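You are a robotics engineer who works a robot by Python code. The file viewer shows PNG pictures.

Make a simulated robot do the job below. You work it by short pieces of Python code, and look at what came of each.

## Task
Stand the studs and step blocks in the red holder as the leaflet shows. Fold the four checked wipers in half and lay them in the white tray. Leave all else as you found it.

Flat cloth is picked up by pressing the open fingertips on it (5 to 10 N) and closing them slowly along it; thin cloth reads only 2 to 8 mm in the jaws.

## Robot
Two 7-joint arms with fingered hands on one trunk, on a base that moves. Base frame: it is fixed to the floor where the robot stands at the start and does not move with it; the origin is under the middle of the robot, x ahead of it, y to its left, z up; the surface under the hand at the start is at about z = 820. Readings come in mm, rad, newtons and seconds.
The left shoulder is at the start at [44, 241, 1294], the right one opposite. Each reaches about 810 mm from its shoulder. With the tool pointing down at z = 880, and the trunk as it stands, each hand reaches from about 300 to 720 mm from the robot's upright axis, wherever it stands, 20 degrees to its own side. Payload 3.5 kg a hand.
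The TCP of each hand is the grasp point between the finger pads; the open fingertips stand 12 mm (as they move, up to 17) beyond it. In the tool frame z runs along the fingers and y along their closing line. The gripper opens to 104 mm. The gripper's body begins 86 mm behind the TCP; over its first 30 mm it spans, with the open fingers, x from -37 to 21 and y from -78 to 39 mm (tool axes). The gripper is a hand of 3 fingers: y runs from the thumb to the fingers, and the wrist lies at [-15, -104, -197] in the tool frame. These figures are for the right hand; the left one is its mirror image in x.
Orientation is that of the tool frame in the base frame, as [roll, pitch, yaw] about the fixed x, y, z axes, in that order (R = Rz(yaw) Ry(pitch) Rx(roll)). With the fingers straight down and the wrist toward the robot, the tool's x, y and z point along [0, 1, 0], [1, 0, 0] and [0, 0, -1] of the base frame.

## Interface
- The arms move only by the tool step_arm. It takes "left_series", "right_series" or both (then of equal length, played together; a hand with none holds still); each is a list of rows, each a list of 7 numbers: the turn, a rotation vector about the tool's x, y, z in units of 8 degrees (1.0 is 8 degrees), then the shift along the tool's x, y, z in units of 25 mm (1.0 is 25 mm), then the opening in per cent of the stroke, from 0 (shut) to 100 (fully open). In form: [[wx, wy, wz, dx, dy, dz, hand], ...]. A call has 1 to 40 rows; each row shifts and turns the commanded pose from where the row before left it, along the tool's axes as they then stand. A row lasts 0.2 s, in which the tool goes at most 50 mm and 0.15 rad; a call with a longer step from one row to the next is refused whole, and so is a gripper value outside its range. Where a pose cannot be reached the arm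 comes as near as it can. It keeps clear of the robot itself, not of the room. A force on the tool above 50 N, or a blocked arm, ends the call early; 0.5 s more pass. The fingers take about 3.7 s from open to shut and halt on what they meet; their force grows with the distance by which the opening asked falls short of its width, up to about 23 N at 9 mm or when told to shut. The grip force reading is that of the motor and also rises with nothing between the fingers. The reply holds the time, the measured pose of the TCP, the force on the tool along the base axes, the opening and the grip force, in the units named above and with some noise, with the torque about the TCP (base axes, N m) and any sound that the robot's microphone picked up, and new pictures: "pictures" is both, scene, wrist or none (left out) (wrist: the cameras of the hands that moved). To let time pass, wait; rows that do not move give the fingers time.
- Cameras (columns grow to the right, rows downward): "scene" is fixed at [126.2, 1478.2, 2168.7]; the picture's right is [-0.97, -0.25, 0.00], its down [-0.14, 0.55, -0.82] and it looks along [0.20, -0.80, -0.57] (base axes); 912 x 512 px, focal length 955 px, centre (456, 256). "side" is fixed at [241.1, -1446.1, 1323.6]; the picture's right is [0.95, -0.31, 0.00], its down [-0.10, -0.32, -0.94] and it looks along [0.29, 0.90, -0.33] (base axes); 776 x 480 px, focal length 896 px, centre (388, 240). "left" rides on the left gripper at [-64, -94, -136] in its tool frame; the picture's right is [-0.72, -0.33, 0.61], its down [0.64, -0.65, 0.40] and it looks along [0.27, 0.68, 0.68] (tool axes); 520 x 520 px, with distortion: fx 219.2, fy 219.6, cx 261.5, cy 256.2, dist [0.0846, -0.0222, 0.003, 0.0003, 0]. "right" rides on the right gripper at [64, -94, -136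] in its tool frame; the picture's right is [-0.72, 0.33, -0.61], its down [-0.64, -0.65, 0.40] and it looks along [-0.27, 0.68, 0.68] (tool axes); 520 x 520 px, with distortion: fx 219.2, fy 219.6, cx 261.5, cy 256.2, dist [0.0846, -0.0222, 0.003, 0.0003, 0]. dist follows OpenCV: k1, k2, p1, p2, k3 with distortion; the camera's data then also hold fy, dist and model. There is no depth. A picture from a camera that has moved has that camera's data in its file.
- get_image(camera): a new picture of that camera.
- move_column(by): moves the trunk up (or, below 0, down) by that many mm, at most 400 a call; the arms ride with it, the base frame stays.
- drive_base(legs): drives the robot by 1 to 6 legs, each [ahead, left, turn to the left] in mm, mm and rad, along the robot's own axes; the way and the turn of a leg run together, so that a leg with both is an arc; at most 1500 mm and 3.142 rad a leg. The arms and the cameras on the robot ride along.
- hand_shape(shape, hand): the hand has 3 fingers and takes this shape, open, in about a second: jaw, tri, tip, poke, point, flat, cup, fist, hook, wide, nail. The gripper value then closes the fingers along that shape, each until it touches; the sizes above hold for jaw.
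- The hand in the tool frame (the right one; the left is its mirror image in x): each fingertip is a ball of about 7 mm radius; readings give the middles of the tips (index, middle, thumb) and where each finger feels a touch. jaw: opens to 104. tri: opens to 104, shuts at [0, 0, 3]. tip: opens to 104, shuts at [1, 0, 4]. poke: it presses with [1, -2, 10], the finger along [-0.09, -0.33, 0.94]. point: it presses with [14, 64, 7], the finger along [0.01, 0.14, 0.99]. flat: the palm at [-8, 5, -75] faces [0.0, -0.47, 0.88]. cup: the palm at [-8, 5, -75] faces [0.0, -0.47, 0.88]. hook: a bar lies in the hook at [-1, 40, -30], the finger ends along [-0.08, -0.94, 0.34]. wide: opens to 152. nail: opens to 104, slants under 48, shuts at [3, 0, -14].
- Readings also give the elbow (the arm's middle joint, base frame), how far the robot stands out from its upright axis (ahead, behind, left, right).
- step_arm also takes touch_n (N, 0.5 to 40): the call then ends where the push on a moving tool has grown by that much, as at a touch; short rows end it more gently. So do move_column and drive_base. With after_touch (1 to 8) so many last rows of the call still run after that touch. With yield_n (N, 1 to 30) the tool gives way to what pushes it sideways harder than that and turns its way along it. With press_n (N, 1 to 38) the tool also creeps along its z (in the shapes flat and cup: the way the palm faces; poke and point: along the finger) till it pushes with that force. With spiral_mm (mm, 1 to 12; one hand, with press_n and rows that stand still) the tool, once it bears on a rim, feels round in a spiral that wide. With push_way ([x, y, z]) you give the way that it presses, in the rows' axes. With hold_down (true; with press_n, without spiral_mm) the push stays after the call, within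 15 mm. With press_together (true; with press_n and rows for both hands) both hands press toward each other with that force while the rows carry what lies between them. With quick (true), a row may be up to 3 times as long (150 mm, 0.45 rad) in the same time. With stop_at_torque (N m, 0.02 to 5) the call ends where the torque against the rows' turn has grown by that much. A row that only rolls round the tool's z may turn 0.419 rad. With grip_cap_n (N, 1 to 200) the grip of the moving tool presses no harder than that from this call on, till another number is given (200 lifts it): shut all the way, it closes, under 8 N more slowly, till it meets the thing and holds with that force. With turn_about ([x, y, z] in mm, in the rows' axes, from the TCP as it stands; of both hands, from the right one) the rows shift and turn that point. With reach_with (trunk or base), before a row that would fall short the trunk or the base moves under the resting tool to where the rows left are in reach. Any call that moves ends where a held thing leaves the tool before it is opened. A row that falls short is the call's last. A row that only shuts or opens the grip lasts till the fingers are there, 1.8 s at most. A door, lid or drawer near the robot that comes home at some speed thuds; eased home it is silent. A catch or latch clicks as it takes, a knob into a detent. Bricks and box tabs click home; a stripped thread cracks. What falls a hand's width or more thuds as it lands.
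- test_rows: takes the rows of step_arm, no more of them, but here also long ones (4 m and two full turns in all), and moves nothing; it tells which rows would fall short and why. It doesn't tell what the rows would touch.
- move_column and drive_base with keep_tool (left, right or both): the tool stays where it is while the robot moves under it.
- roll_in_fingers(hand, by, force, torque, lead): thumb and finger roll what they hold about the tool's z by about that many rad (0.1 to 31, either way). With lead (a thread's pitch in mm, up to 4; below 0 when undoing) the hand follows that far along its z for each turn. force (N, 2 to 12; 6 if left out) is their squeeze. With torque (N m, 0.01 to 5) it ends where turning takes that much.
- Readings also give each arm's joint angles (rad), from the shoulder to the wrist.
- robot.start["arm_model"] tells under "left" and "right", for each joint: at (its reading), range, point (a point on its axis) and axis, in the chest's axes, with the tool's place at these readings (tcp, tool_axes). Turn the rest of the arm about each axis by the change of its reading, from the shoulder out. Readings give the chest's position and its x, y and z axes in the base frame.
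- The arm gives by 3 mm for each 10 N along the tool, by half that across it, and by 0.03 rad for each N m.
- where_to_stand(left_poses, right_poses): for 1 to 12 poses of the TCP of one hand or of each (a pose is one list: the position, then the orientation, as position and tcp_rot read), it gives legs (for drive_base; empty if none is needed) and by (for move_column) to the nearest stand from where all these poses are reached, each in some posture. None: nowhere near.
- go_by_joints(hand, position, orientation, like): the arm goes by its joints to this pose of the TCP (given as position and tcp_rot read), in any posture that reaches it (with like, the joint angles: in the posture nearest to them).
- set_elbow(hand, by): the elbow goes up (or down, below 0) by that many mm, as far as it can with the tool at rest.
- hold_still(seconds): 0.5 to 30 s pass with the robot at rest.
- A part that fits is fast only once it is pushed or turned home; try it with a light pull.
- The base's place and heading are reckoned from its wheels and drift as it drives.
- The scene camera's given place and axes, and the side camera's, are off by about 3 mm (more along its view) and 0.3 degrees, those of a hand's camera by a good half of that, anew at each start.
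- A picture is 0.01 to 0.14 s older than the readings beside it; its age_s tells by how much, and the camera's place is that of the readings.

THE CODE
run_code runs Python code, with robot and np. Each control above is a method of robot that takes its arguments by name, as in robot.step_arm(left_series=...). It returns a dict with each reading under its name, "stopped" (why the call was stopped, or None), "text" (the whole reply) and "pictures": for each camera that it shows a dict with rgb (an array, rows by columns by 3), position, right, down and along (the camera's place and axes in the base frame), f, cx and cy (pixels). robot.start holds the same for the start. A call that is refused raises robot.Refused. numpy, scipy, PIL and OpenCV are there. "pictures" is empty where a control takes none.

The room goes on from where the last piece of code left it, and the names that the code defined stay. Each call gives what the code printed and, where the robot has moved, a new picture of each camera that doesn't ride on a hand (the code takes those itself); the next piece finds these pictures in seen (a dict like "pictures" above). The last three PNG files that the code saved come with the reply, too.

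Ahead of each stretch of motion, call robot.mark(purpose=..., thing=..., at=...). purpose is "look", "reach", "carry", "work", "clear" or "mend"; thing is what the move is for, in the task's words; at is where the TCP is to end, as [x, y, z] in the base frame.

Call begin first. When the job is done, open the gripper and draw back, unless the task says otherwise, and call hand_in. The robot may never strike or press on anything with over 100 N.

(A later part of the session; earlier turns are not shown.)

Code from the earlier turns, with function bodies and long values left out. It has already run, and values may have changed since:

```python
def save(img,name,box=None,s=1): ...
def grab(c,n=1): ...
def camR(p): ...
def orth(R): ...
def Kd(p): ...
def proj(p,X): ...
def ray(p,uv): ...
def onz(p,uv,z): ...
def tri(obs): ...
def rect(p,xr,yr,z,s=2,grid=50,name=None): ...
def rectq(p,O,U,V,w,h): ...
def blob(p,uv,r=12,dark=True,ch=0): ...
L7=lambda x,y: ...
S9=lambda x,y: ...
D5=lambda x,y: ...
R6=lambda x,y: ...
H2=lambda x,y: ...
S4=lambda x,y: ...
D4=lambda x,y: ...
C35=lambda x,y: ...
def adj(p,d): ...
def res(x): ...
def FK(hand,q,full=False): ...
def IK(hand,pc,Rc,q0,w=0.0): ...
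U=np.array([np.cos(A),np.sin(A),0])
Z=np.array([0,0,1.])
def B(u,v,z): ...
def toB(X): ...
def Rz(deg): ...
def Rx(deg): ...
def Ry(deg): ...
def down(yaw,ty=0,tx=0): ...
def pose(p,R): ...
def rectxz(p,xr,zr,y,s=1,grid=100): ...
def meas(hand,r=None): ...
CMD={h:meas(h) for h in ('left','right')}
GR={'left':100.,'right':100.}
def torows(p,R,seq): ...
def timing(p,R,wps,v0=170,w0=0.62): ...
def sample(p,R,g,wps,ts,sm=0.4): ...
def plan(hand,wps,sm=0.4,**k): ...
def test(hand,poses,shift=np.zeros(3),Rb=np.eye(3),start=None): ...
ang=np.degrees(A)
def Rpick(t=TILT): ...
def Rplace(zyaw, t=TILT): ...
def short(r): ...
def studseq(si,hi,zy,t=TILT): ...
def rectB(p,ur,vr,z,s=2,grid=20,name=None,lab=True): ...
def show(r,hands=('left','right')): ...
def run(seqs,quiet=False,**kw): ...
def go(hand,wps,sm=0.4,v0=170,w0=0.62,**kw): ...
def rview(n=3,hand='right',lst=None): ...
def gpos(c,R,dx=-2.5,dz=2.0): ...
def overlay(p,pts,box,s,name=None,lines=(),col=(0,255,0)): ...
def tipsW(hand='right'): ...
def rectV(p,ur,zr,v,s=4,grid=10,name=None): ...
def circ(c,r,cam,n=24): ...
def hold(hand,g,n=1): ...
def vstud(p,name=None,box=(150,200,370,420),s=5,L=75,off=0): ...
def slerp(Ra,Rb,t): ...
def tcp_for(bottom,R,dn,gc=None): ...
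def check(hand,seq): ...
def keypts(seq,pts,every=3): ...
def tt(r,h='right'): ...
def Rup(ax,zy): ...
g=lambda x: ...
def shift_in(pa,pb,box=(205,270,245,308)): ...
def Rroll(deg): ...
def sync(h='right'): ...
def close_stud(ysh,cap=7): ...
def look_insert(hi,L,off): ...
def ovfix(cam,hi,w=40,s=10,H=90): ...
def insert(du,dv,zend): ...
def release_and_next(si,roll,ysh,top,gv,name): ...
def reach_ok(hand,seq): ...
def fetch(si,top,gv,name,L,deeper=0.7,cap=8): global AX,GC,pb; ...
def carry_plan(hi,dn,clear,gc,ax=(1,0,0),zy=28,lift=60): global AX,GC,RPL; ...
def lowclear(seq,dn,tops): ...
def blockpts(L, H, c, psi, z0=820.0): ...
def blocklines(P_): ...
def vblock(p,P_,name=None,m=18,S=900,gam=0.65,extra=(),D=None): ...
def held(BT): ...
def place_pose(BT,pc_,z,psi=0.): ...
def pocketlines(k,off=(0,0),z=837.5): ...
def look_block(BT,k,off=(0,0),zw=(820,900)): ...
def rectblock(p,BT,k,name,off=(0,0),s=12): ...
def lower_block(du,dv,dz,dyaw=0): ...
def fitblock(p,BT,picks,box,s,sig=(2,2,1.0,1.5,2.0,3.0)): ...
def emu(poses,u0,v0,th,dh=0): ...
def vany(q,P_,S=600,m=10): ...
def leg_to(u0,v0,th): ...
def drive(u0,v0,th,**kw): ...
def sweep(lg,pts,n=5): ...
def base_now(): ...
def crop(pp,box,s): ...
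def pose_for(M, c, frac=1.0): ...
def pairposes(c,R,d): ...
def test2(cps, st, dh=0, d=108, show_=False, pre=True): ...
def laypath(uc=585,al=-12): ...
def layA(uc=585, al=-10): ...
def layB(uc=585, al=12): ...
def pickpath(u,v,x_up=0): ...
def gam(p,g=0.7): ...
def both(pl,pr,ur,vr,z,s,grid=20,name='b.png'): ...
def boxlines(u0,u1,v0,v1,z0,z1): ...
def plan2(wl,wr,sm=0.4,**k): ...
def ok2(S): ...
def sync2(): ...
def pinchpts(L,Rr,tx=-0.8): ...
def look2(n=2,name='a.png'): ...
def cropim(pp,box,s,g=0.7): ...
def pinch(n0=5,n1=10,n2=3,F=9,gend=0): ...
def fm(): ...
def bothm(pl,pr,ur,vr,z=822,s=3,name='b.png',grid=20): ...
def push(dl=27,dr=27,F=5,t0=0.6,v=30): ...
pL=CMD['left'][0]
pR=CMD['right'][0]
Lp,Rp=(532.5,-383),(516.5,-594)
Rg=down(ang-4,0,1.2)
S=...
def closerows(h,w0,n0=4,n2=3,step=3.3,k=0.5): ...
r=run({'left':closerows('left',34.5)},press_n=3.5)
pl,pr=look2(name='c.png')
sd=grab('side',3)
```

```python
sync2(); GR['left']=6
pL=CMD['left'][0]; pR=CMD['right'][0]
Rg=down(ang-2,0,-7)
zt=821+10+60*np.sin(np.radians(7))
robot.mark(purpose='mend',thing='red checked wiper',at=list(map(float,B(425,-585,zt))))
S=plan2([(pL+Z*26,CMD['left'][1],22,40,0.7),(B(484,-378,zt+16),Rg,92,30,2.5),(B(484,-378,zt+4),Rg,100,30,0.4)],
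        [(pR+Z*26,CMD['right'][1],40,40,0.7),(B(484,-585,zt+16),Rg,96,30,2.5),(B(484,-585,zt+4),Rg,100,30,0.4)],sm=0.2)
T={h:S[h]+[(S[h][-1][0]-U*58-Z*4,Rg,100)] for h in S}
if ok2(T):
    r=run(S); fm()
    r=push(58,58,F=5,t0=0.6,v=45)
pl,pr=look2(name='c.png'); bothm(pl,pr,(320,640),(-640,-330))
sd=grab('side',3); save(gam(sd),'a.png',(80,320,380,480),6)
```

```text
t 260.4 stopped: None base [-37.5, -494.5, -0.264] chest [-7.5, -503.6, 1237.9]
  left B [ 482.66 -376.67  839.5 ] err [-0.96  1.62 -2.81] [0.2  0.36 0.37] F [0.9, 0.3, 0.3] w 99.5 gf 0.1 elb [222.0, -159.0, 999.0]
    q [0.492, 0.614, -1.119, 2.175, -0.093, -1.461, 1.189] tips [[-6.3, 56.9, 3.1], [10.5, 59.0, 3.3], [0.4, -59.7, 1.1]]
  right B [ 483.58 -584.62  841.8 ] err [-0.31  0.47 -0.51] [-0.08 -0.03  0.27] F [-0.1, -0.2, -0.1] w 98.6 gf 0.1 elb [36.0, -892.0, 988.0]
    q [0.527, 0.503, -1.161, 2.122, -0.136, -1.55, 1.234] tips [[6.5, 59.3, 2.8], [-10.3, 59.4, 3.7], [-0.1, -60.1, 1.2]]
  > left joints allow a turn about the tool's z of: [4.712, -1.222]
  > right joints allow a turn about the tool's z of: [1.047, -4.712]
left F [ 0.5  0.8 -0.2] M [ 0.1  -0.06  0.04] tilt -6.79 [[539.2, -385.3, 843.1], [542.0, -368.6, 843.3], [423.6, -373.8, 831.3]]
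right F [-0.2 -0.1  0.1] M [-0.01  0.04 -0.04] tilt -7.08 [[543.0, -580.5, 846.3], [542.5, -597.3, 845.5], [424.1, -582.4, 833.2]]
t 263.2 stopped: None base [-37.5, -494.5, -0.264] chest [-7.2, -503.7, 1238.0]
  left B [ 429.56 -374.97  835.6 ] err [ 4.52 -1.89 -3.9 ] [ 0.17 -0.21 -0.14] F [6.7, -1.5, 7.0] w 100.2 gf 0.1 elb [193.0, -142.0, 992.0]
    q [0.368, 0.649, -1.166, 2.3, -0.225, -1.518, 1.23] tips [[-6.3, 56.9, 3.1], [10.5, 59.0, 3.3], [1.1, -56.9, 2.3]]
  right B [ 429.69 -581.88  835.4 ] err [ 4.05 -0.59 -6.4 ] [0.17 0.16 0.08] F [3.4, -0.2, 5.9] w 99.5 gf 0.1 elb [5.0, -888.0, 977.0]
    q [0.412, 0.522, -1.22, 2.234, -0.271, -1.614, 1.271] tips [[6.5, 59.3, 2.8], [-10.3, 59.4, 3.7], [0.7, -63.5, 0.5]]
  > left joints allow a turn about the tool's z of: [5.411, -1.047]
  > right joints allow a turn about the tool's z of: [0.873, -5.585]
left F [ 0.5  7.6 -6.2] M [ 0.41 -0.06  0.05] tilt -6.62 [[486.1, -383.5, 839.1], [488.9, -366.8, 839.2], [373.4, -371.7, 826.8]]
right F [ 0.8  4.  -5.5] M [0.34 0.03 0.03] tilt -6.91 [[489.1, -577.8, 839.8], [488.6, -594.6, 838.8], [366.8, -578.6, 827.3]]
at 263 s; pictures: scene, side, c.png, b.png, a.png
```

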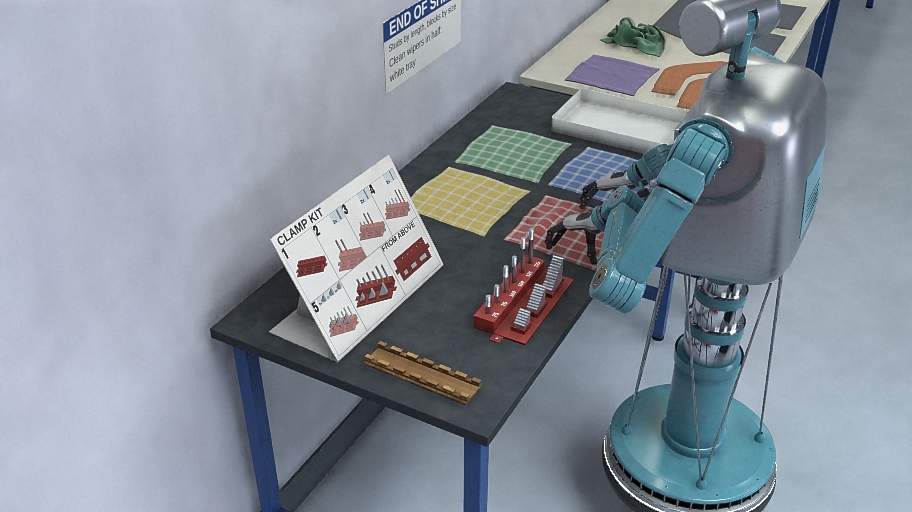

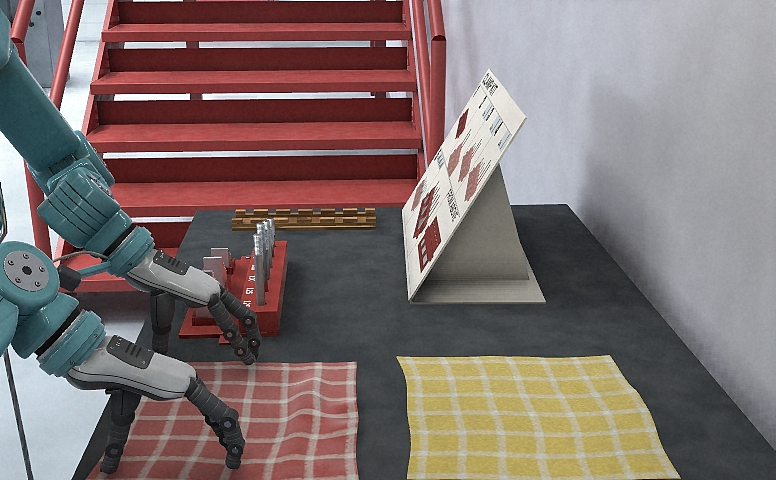

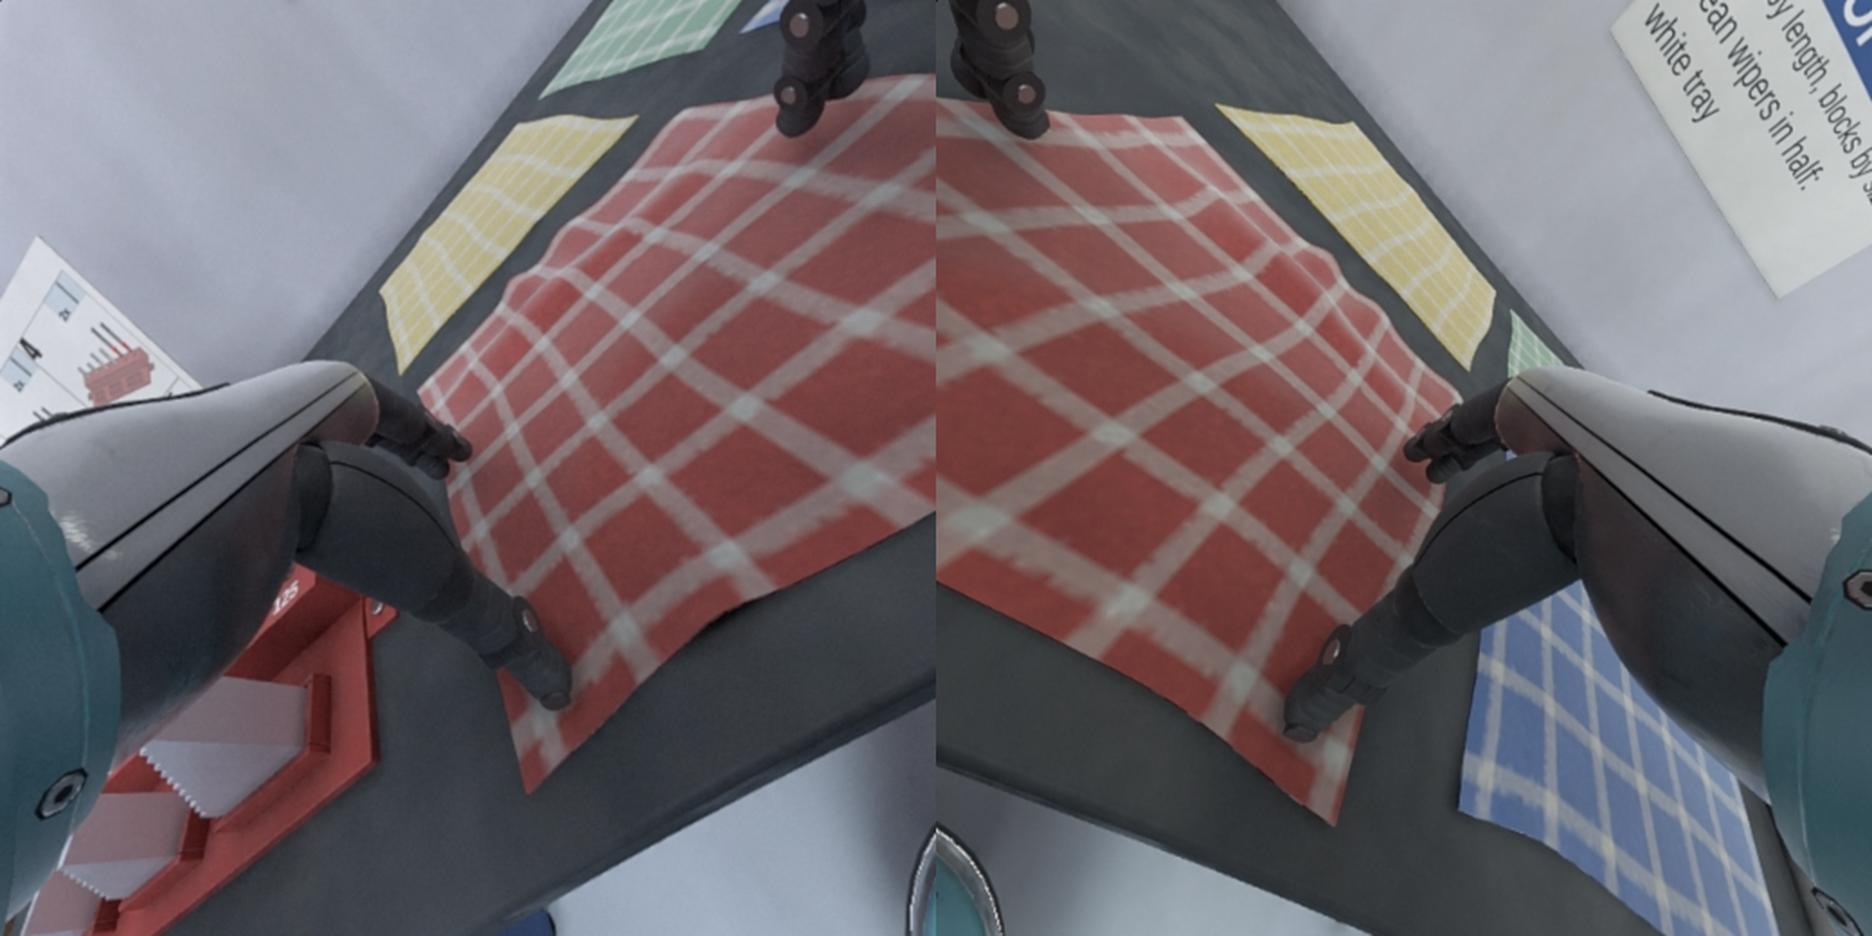

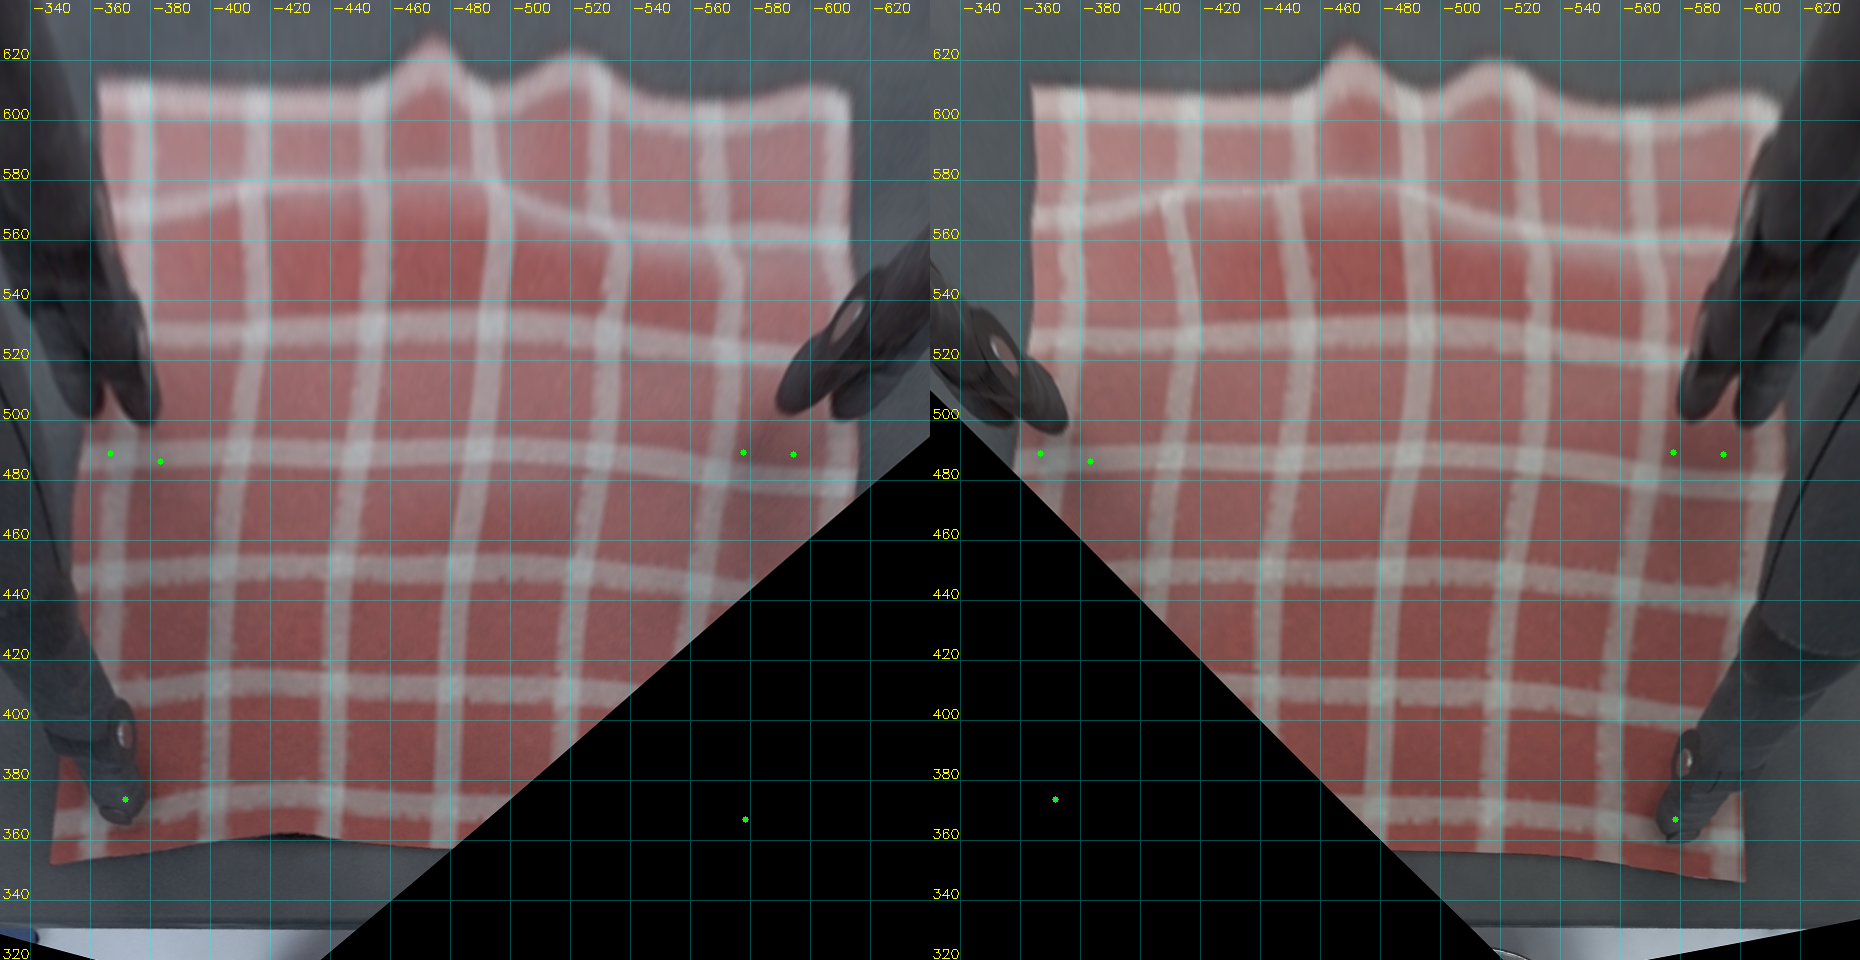

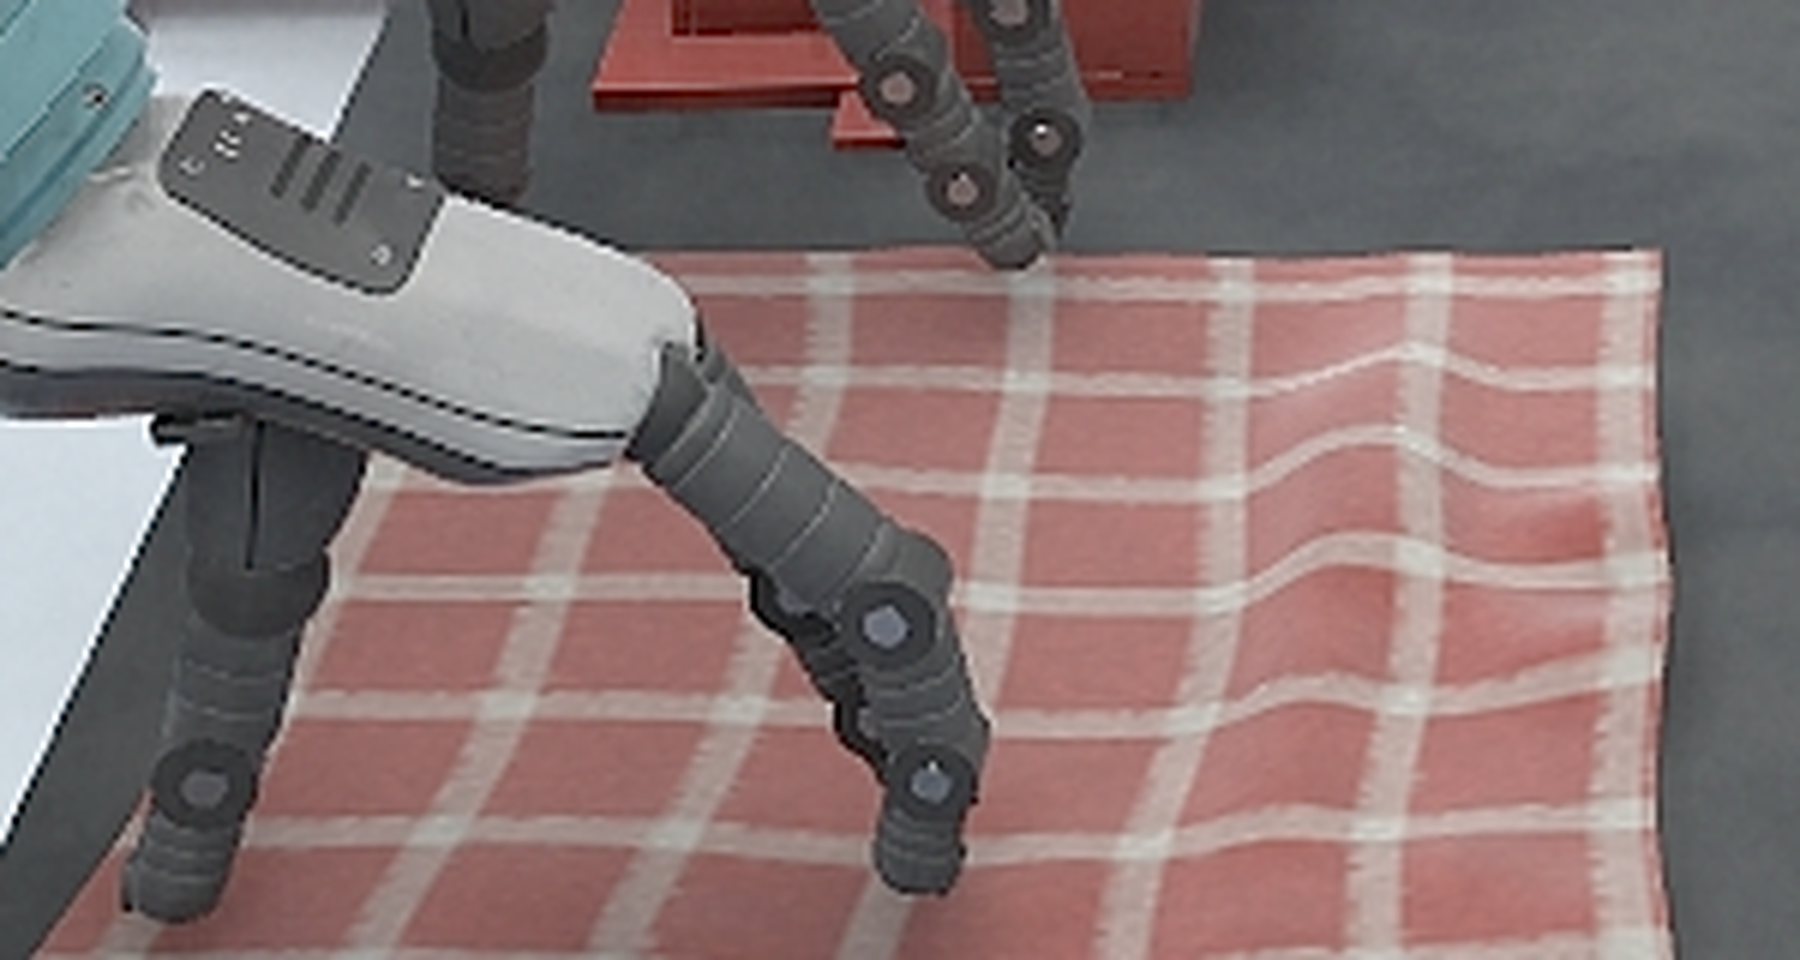

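```python
sync2()
pL=CMD['left'][0]; pR=CMD['right'][0]
Rg=down(ang-1.5,0,3)
zf=821+11.2+50*np.sin(np.radians(3))
robot.mark(purpose='reach',thing='red checked wiper',at=list(map(float,B(450,-590,zf))))
S=plan2([(pL+Z*8,CMD['left'][1],98,30,0.3),(B(458,-379,zf+10),Rg,86,40,0.7),(B(458,-379,zf+6),Rg,82,30,0.3)],
        [(pR+Z*8,CMD['right'][1],98,30,0.3),(B(451,-591,zf+10),Rg,86,40,0.7),(B(451,-591,zf+6),Rg,82,30,0.3)],sm=0.2)
r=run(S); fm()
pl,pr=look2(name='c.png'); bothm(pl,pr,(320,640),(-640,-330))
```

```text
t 265.3 stopped: None base [-37.5, -494.5, -0.264] chest [-7.5, -503.6, 1237.9]
  left B [ 455.17 -378.6   836.7 ] err [-2.64  1.1  -4.12] [-0.33 -0.17 -0.02] F [0.3, 0.3, -0.3] w 89.6 gf 0.1 elb [218.0, -166.0, 993.0]
    q [0.471, 0.581, -1.051, 2.201, 0.072, -1.576, 1.134] tips [[-5.0, 46.9, 5.6], [11.4, 50.0, 3.9], [-0.3, -50.1, 2.6]]
  right B [ 448.71 -591.55  837.6 ] err [-2.36  0.04 -3.22] [-0.22 -0.18 -0.25] F [0.4, -0.7, -0.5] w 85.8 gf 0.0 elb [27.0, -892.0, 986.0]
    q [0.489, 0.511, -1.086, 2.18, 0.035, -1.637, 1.159] tips [[6.3, 49.8, 5.0], [-10.1, 48.8, 5.0], [-0.4, -50.9, 2.5]]
  > left joints allow a turn about the tool's z of: [4.363, -0.873]
  > right joints allow a turn about the tool's z of: [0.524, -4.538]
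left F [0.4 0.2 0.3] M [-0.01 -0.08  0.02] tilt 2.67 [[501.6, -384.8, 828.9], [505.2, -368.5, 830.4], [405.0, -377.6, 836.4]]
right F [-0.6  0.6  0.5] M [ 0.04  0.09 -0.05] tilt 2.78 [[498.3, -586.3, 830.2], [497.0, -602.7, 830.3], [397.7, -590.8, 837.6]]
at 265 s; pictures: scene, side, c.png, b.png
```

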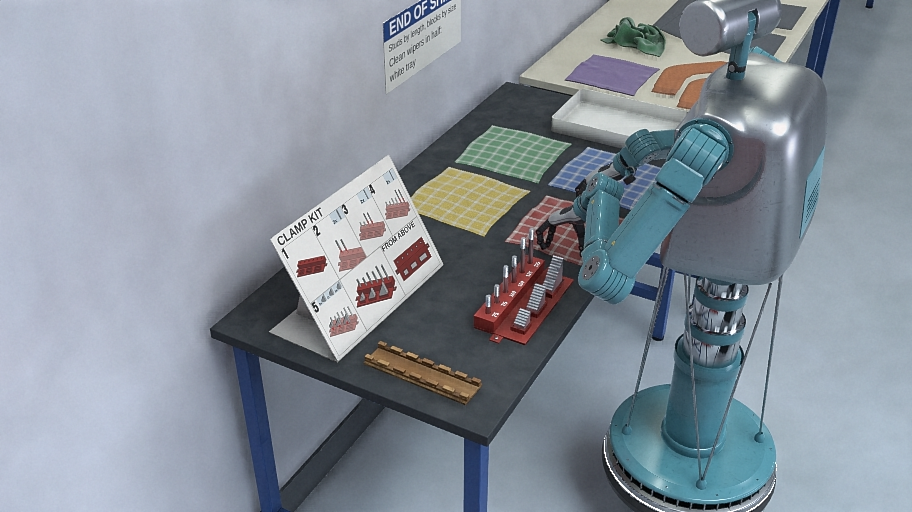

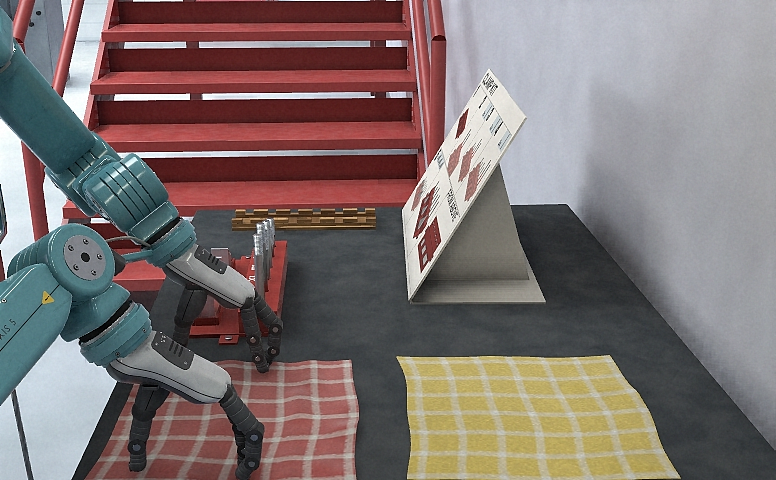

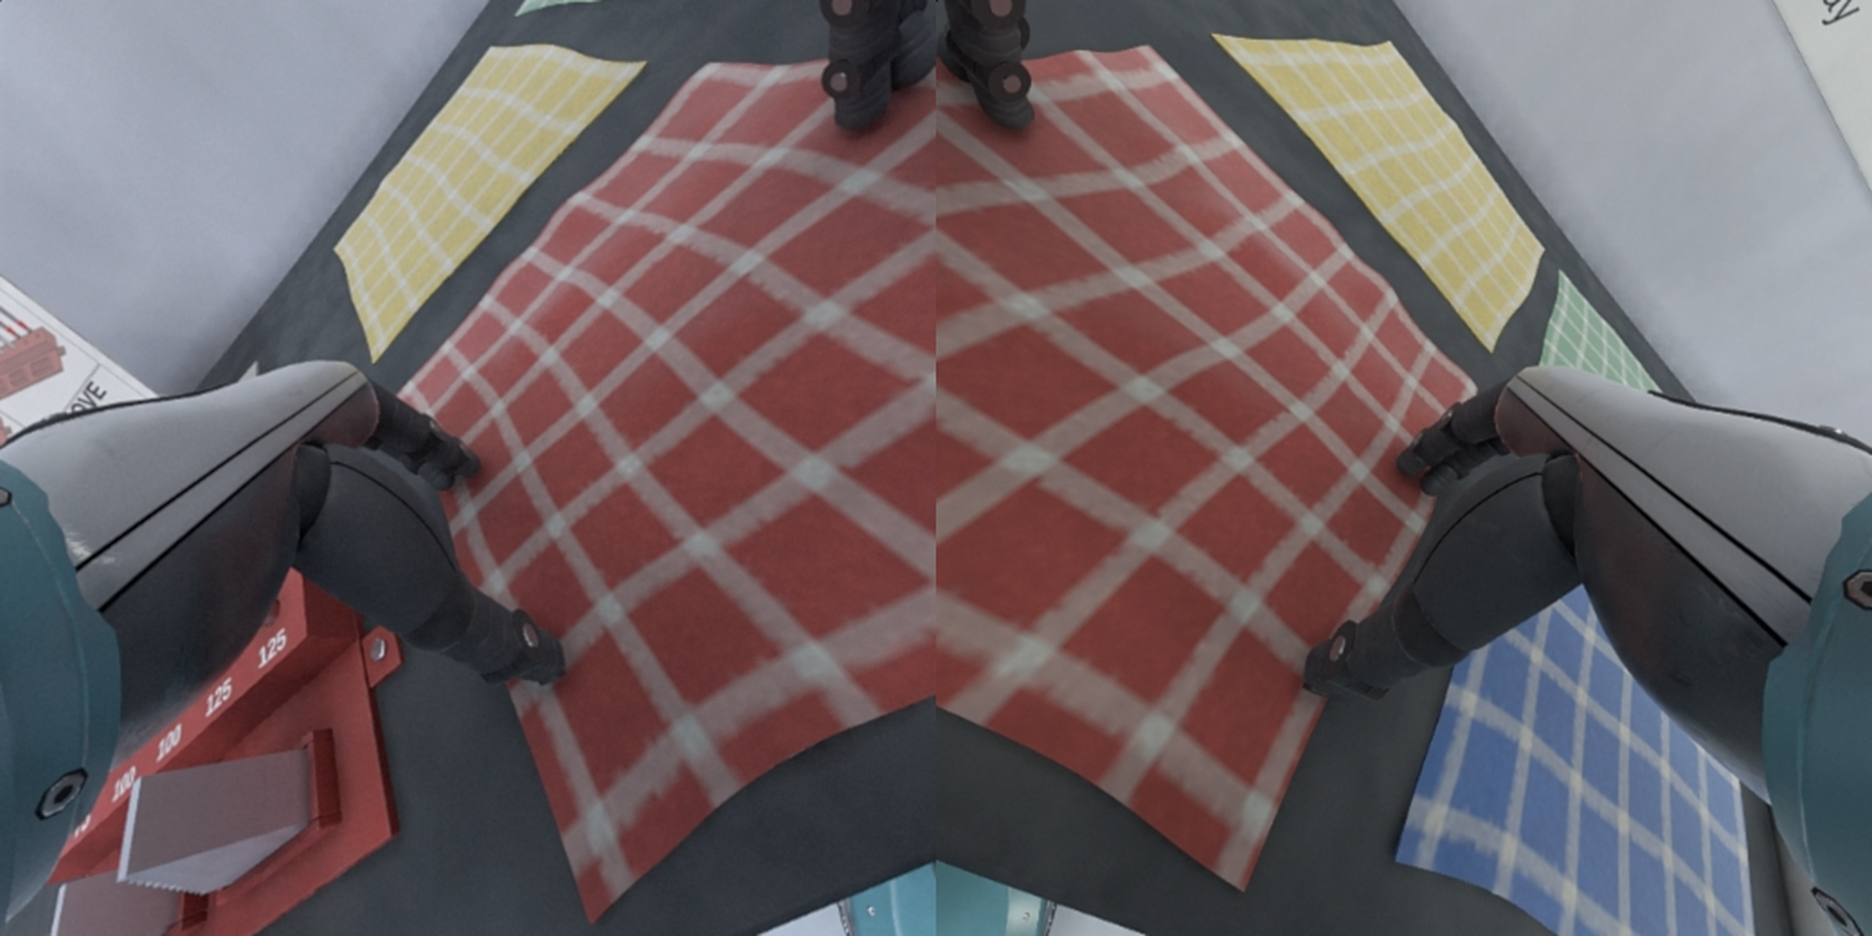

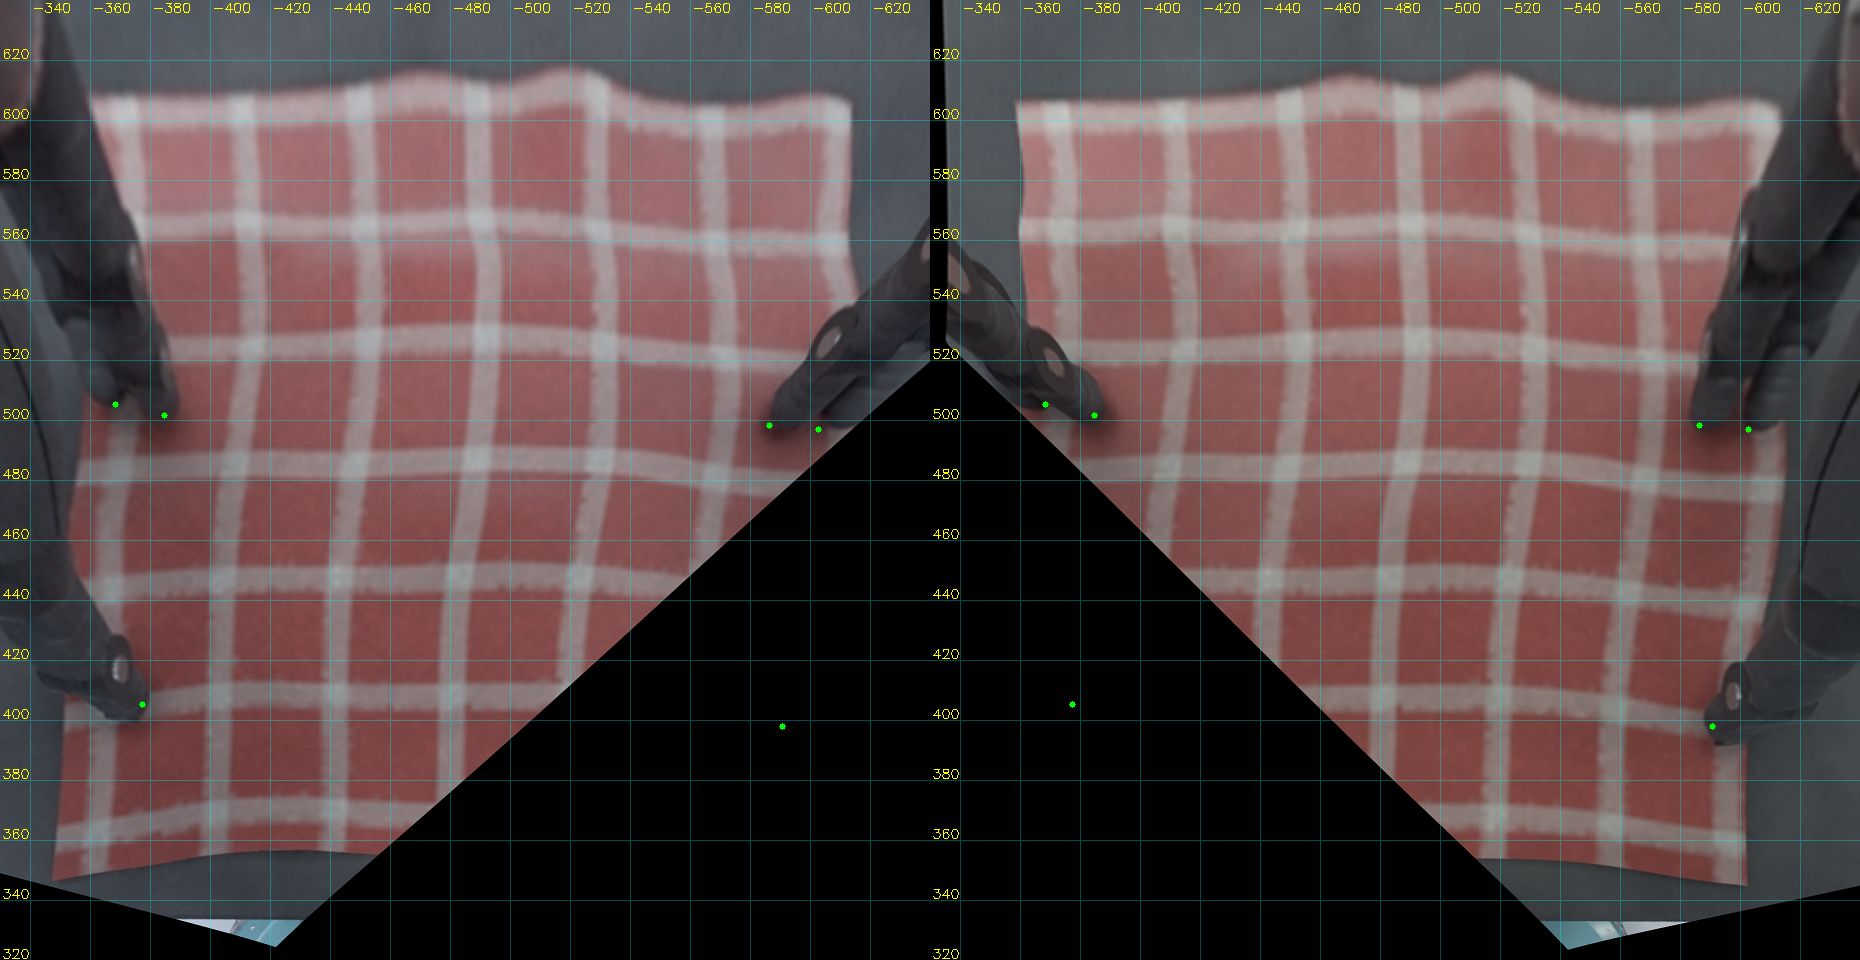

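```python
robot.mark(purpose='work',thing='red checked wiper',at=list(map(float,B(422,-591,835))))
r=push(29,29,F=4,t0=0.6,v=30)
pl,pr=look2(name='c.png'); bothm(pl,pr,(320,640),(-640,-330))
sd=grab('side',3); save(gam(sd),'a.png',(80,320,380,480),6)
```

```text
t 267.7 stopped: None base [-37.5, -494.5, -0.264] chest [-7.3, -503.6, 1238.0]
  left B [ 427.42 -377.49  834.2 ] err [ 1.29  0.04 -2.5 ] [-0.34  0.17 -0.01] F [3.8, -1.1, 4.0] w 84.8 gf 0.0 elb [203.0, -157.0, 989.0]
    q [0.408, 0.6, -1.082, 2.272, -0.007, -1.602, 1.164] tips [[-6.3, 50.1, 4.6], [11.0, 50.4, 2.9], [-0.3, -50.1, 2.6]]
  right B [ 420.79 -591.    834.1 ] err [ 1.02 -0.35 -3.5 ] [-0.46 -0.    0.  ] F [3.2, -1.3, 3.3] w 83.5 gf 0.0 elb [9.0, -892.0, 981.0]
    q [0.426, 0.531, -1.124, 2.248, -0.045, -1.66, 1.189] tips [[5.4, 49.7, 4.9], [-10.9, 48.2, 2.7], [-0.4, -50.9, 2.5]]
  > left joints allow a turn about the tool's z of: [4.712, -0.873]
  > right joints allow a turn about the tool's z of: [0.873, -4.712]
left F [-0.   3.8 -4.2] M [-0.22  0.01  0.07] tilt 2.33 [[477.1, -385.1, 827.6], [477.9, -367.8, 829.3], [377.3, -376.5, 833.6]]
right F [-0.4  3.3 -3.4] M [-0.07  0.08 -0.11] tilt 2.33 [[470.4, -586.7, 827.2], [468.6, -602.9, 829.5], [369.8, -590.3, 833.7]]
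at 268 s; pictures: scene, side, c.png, b.png, a.png
```

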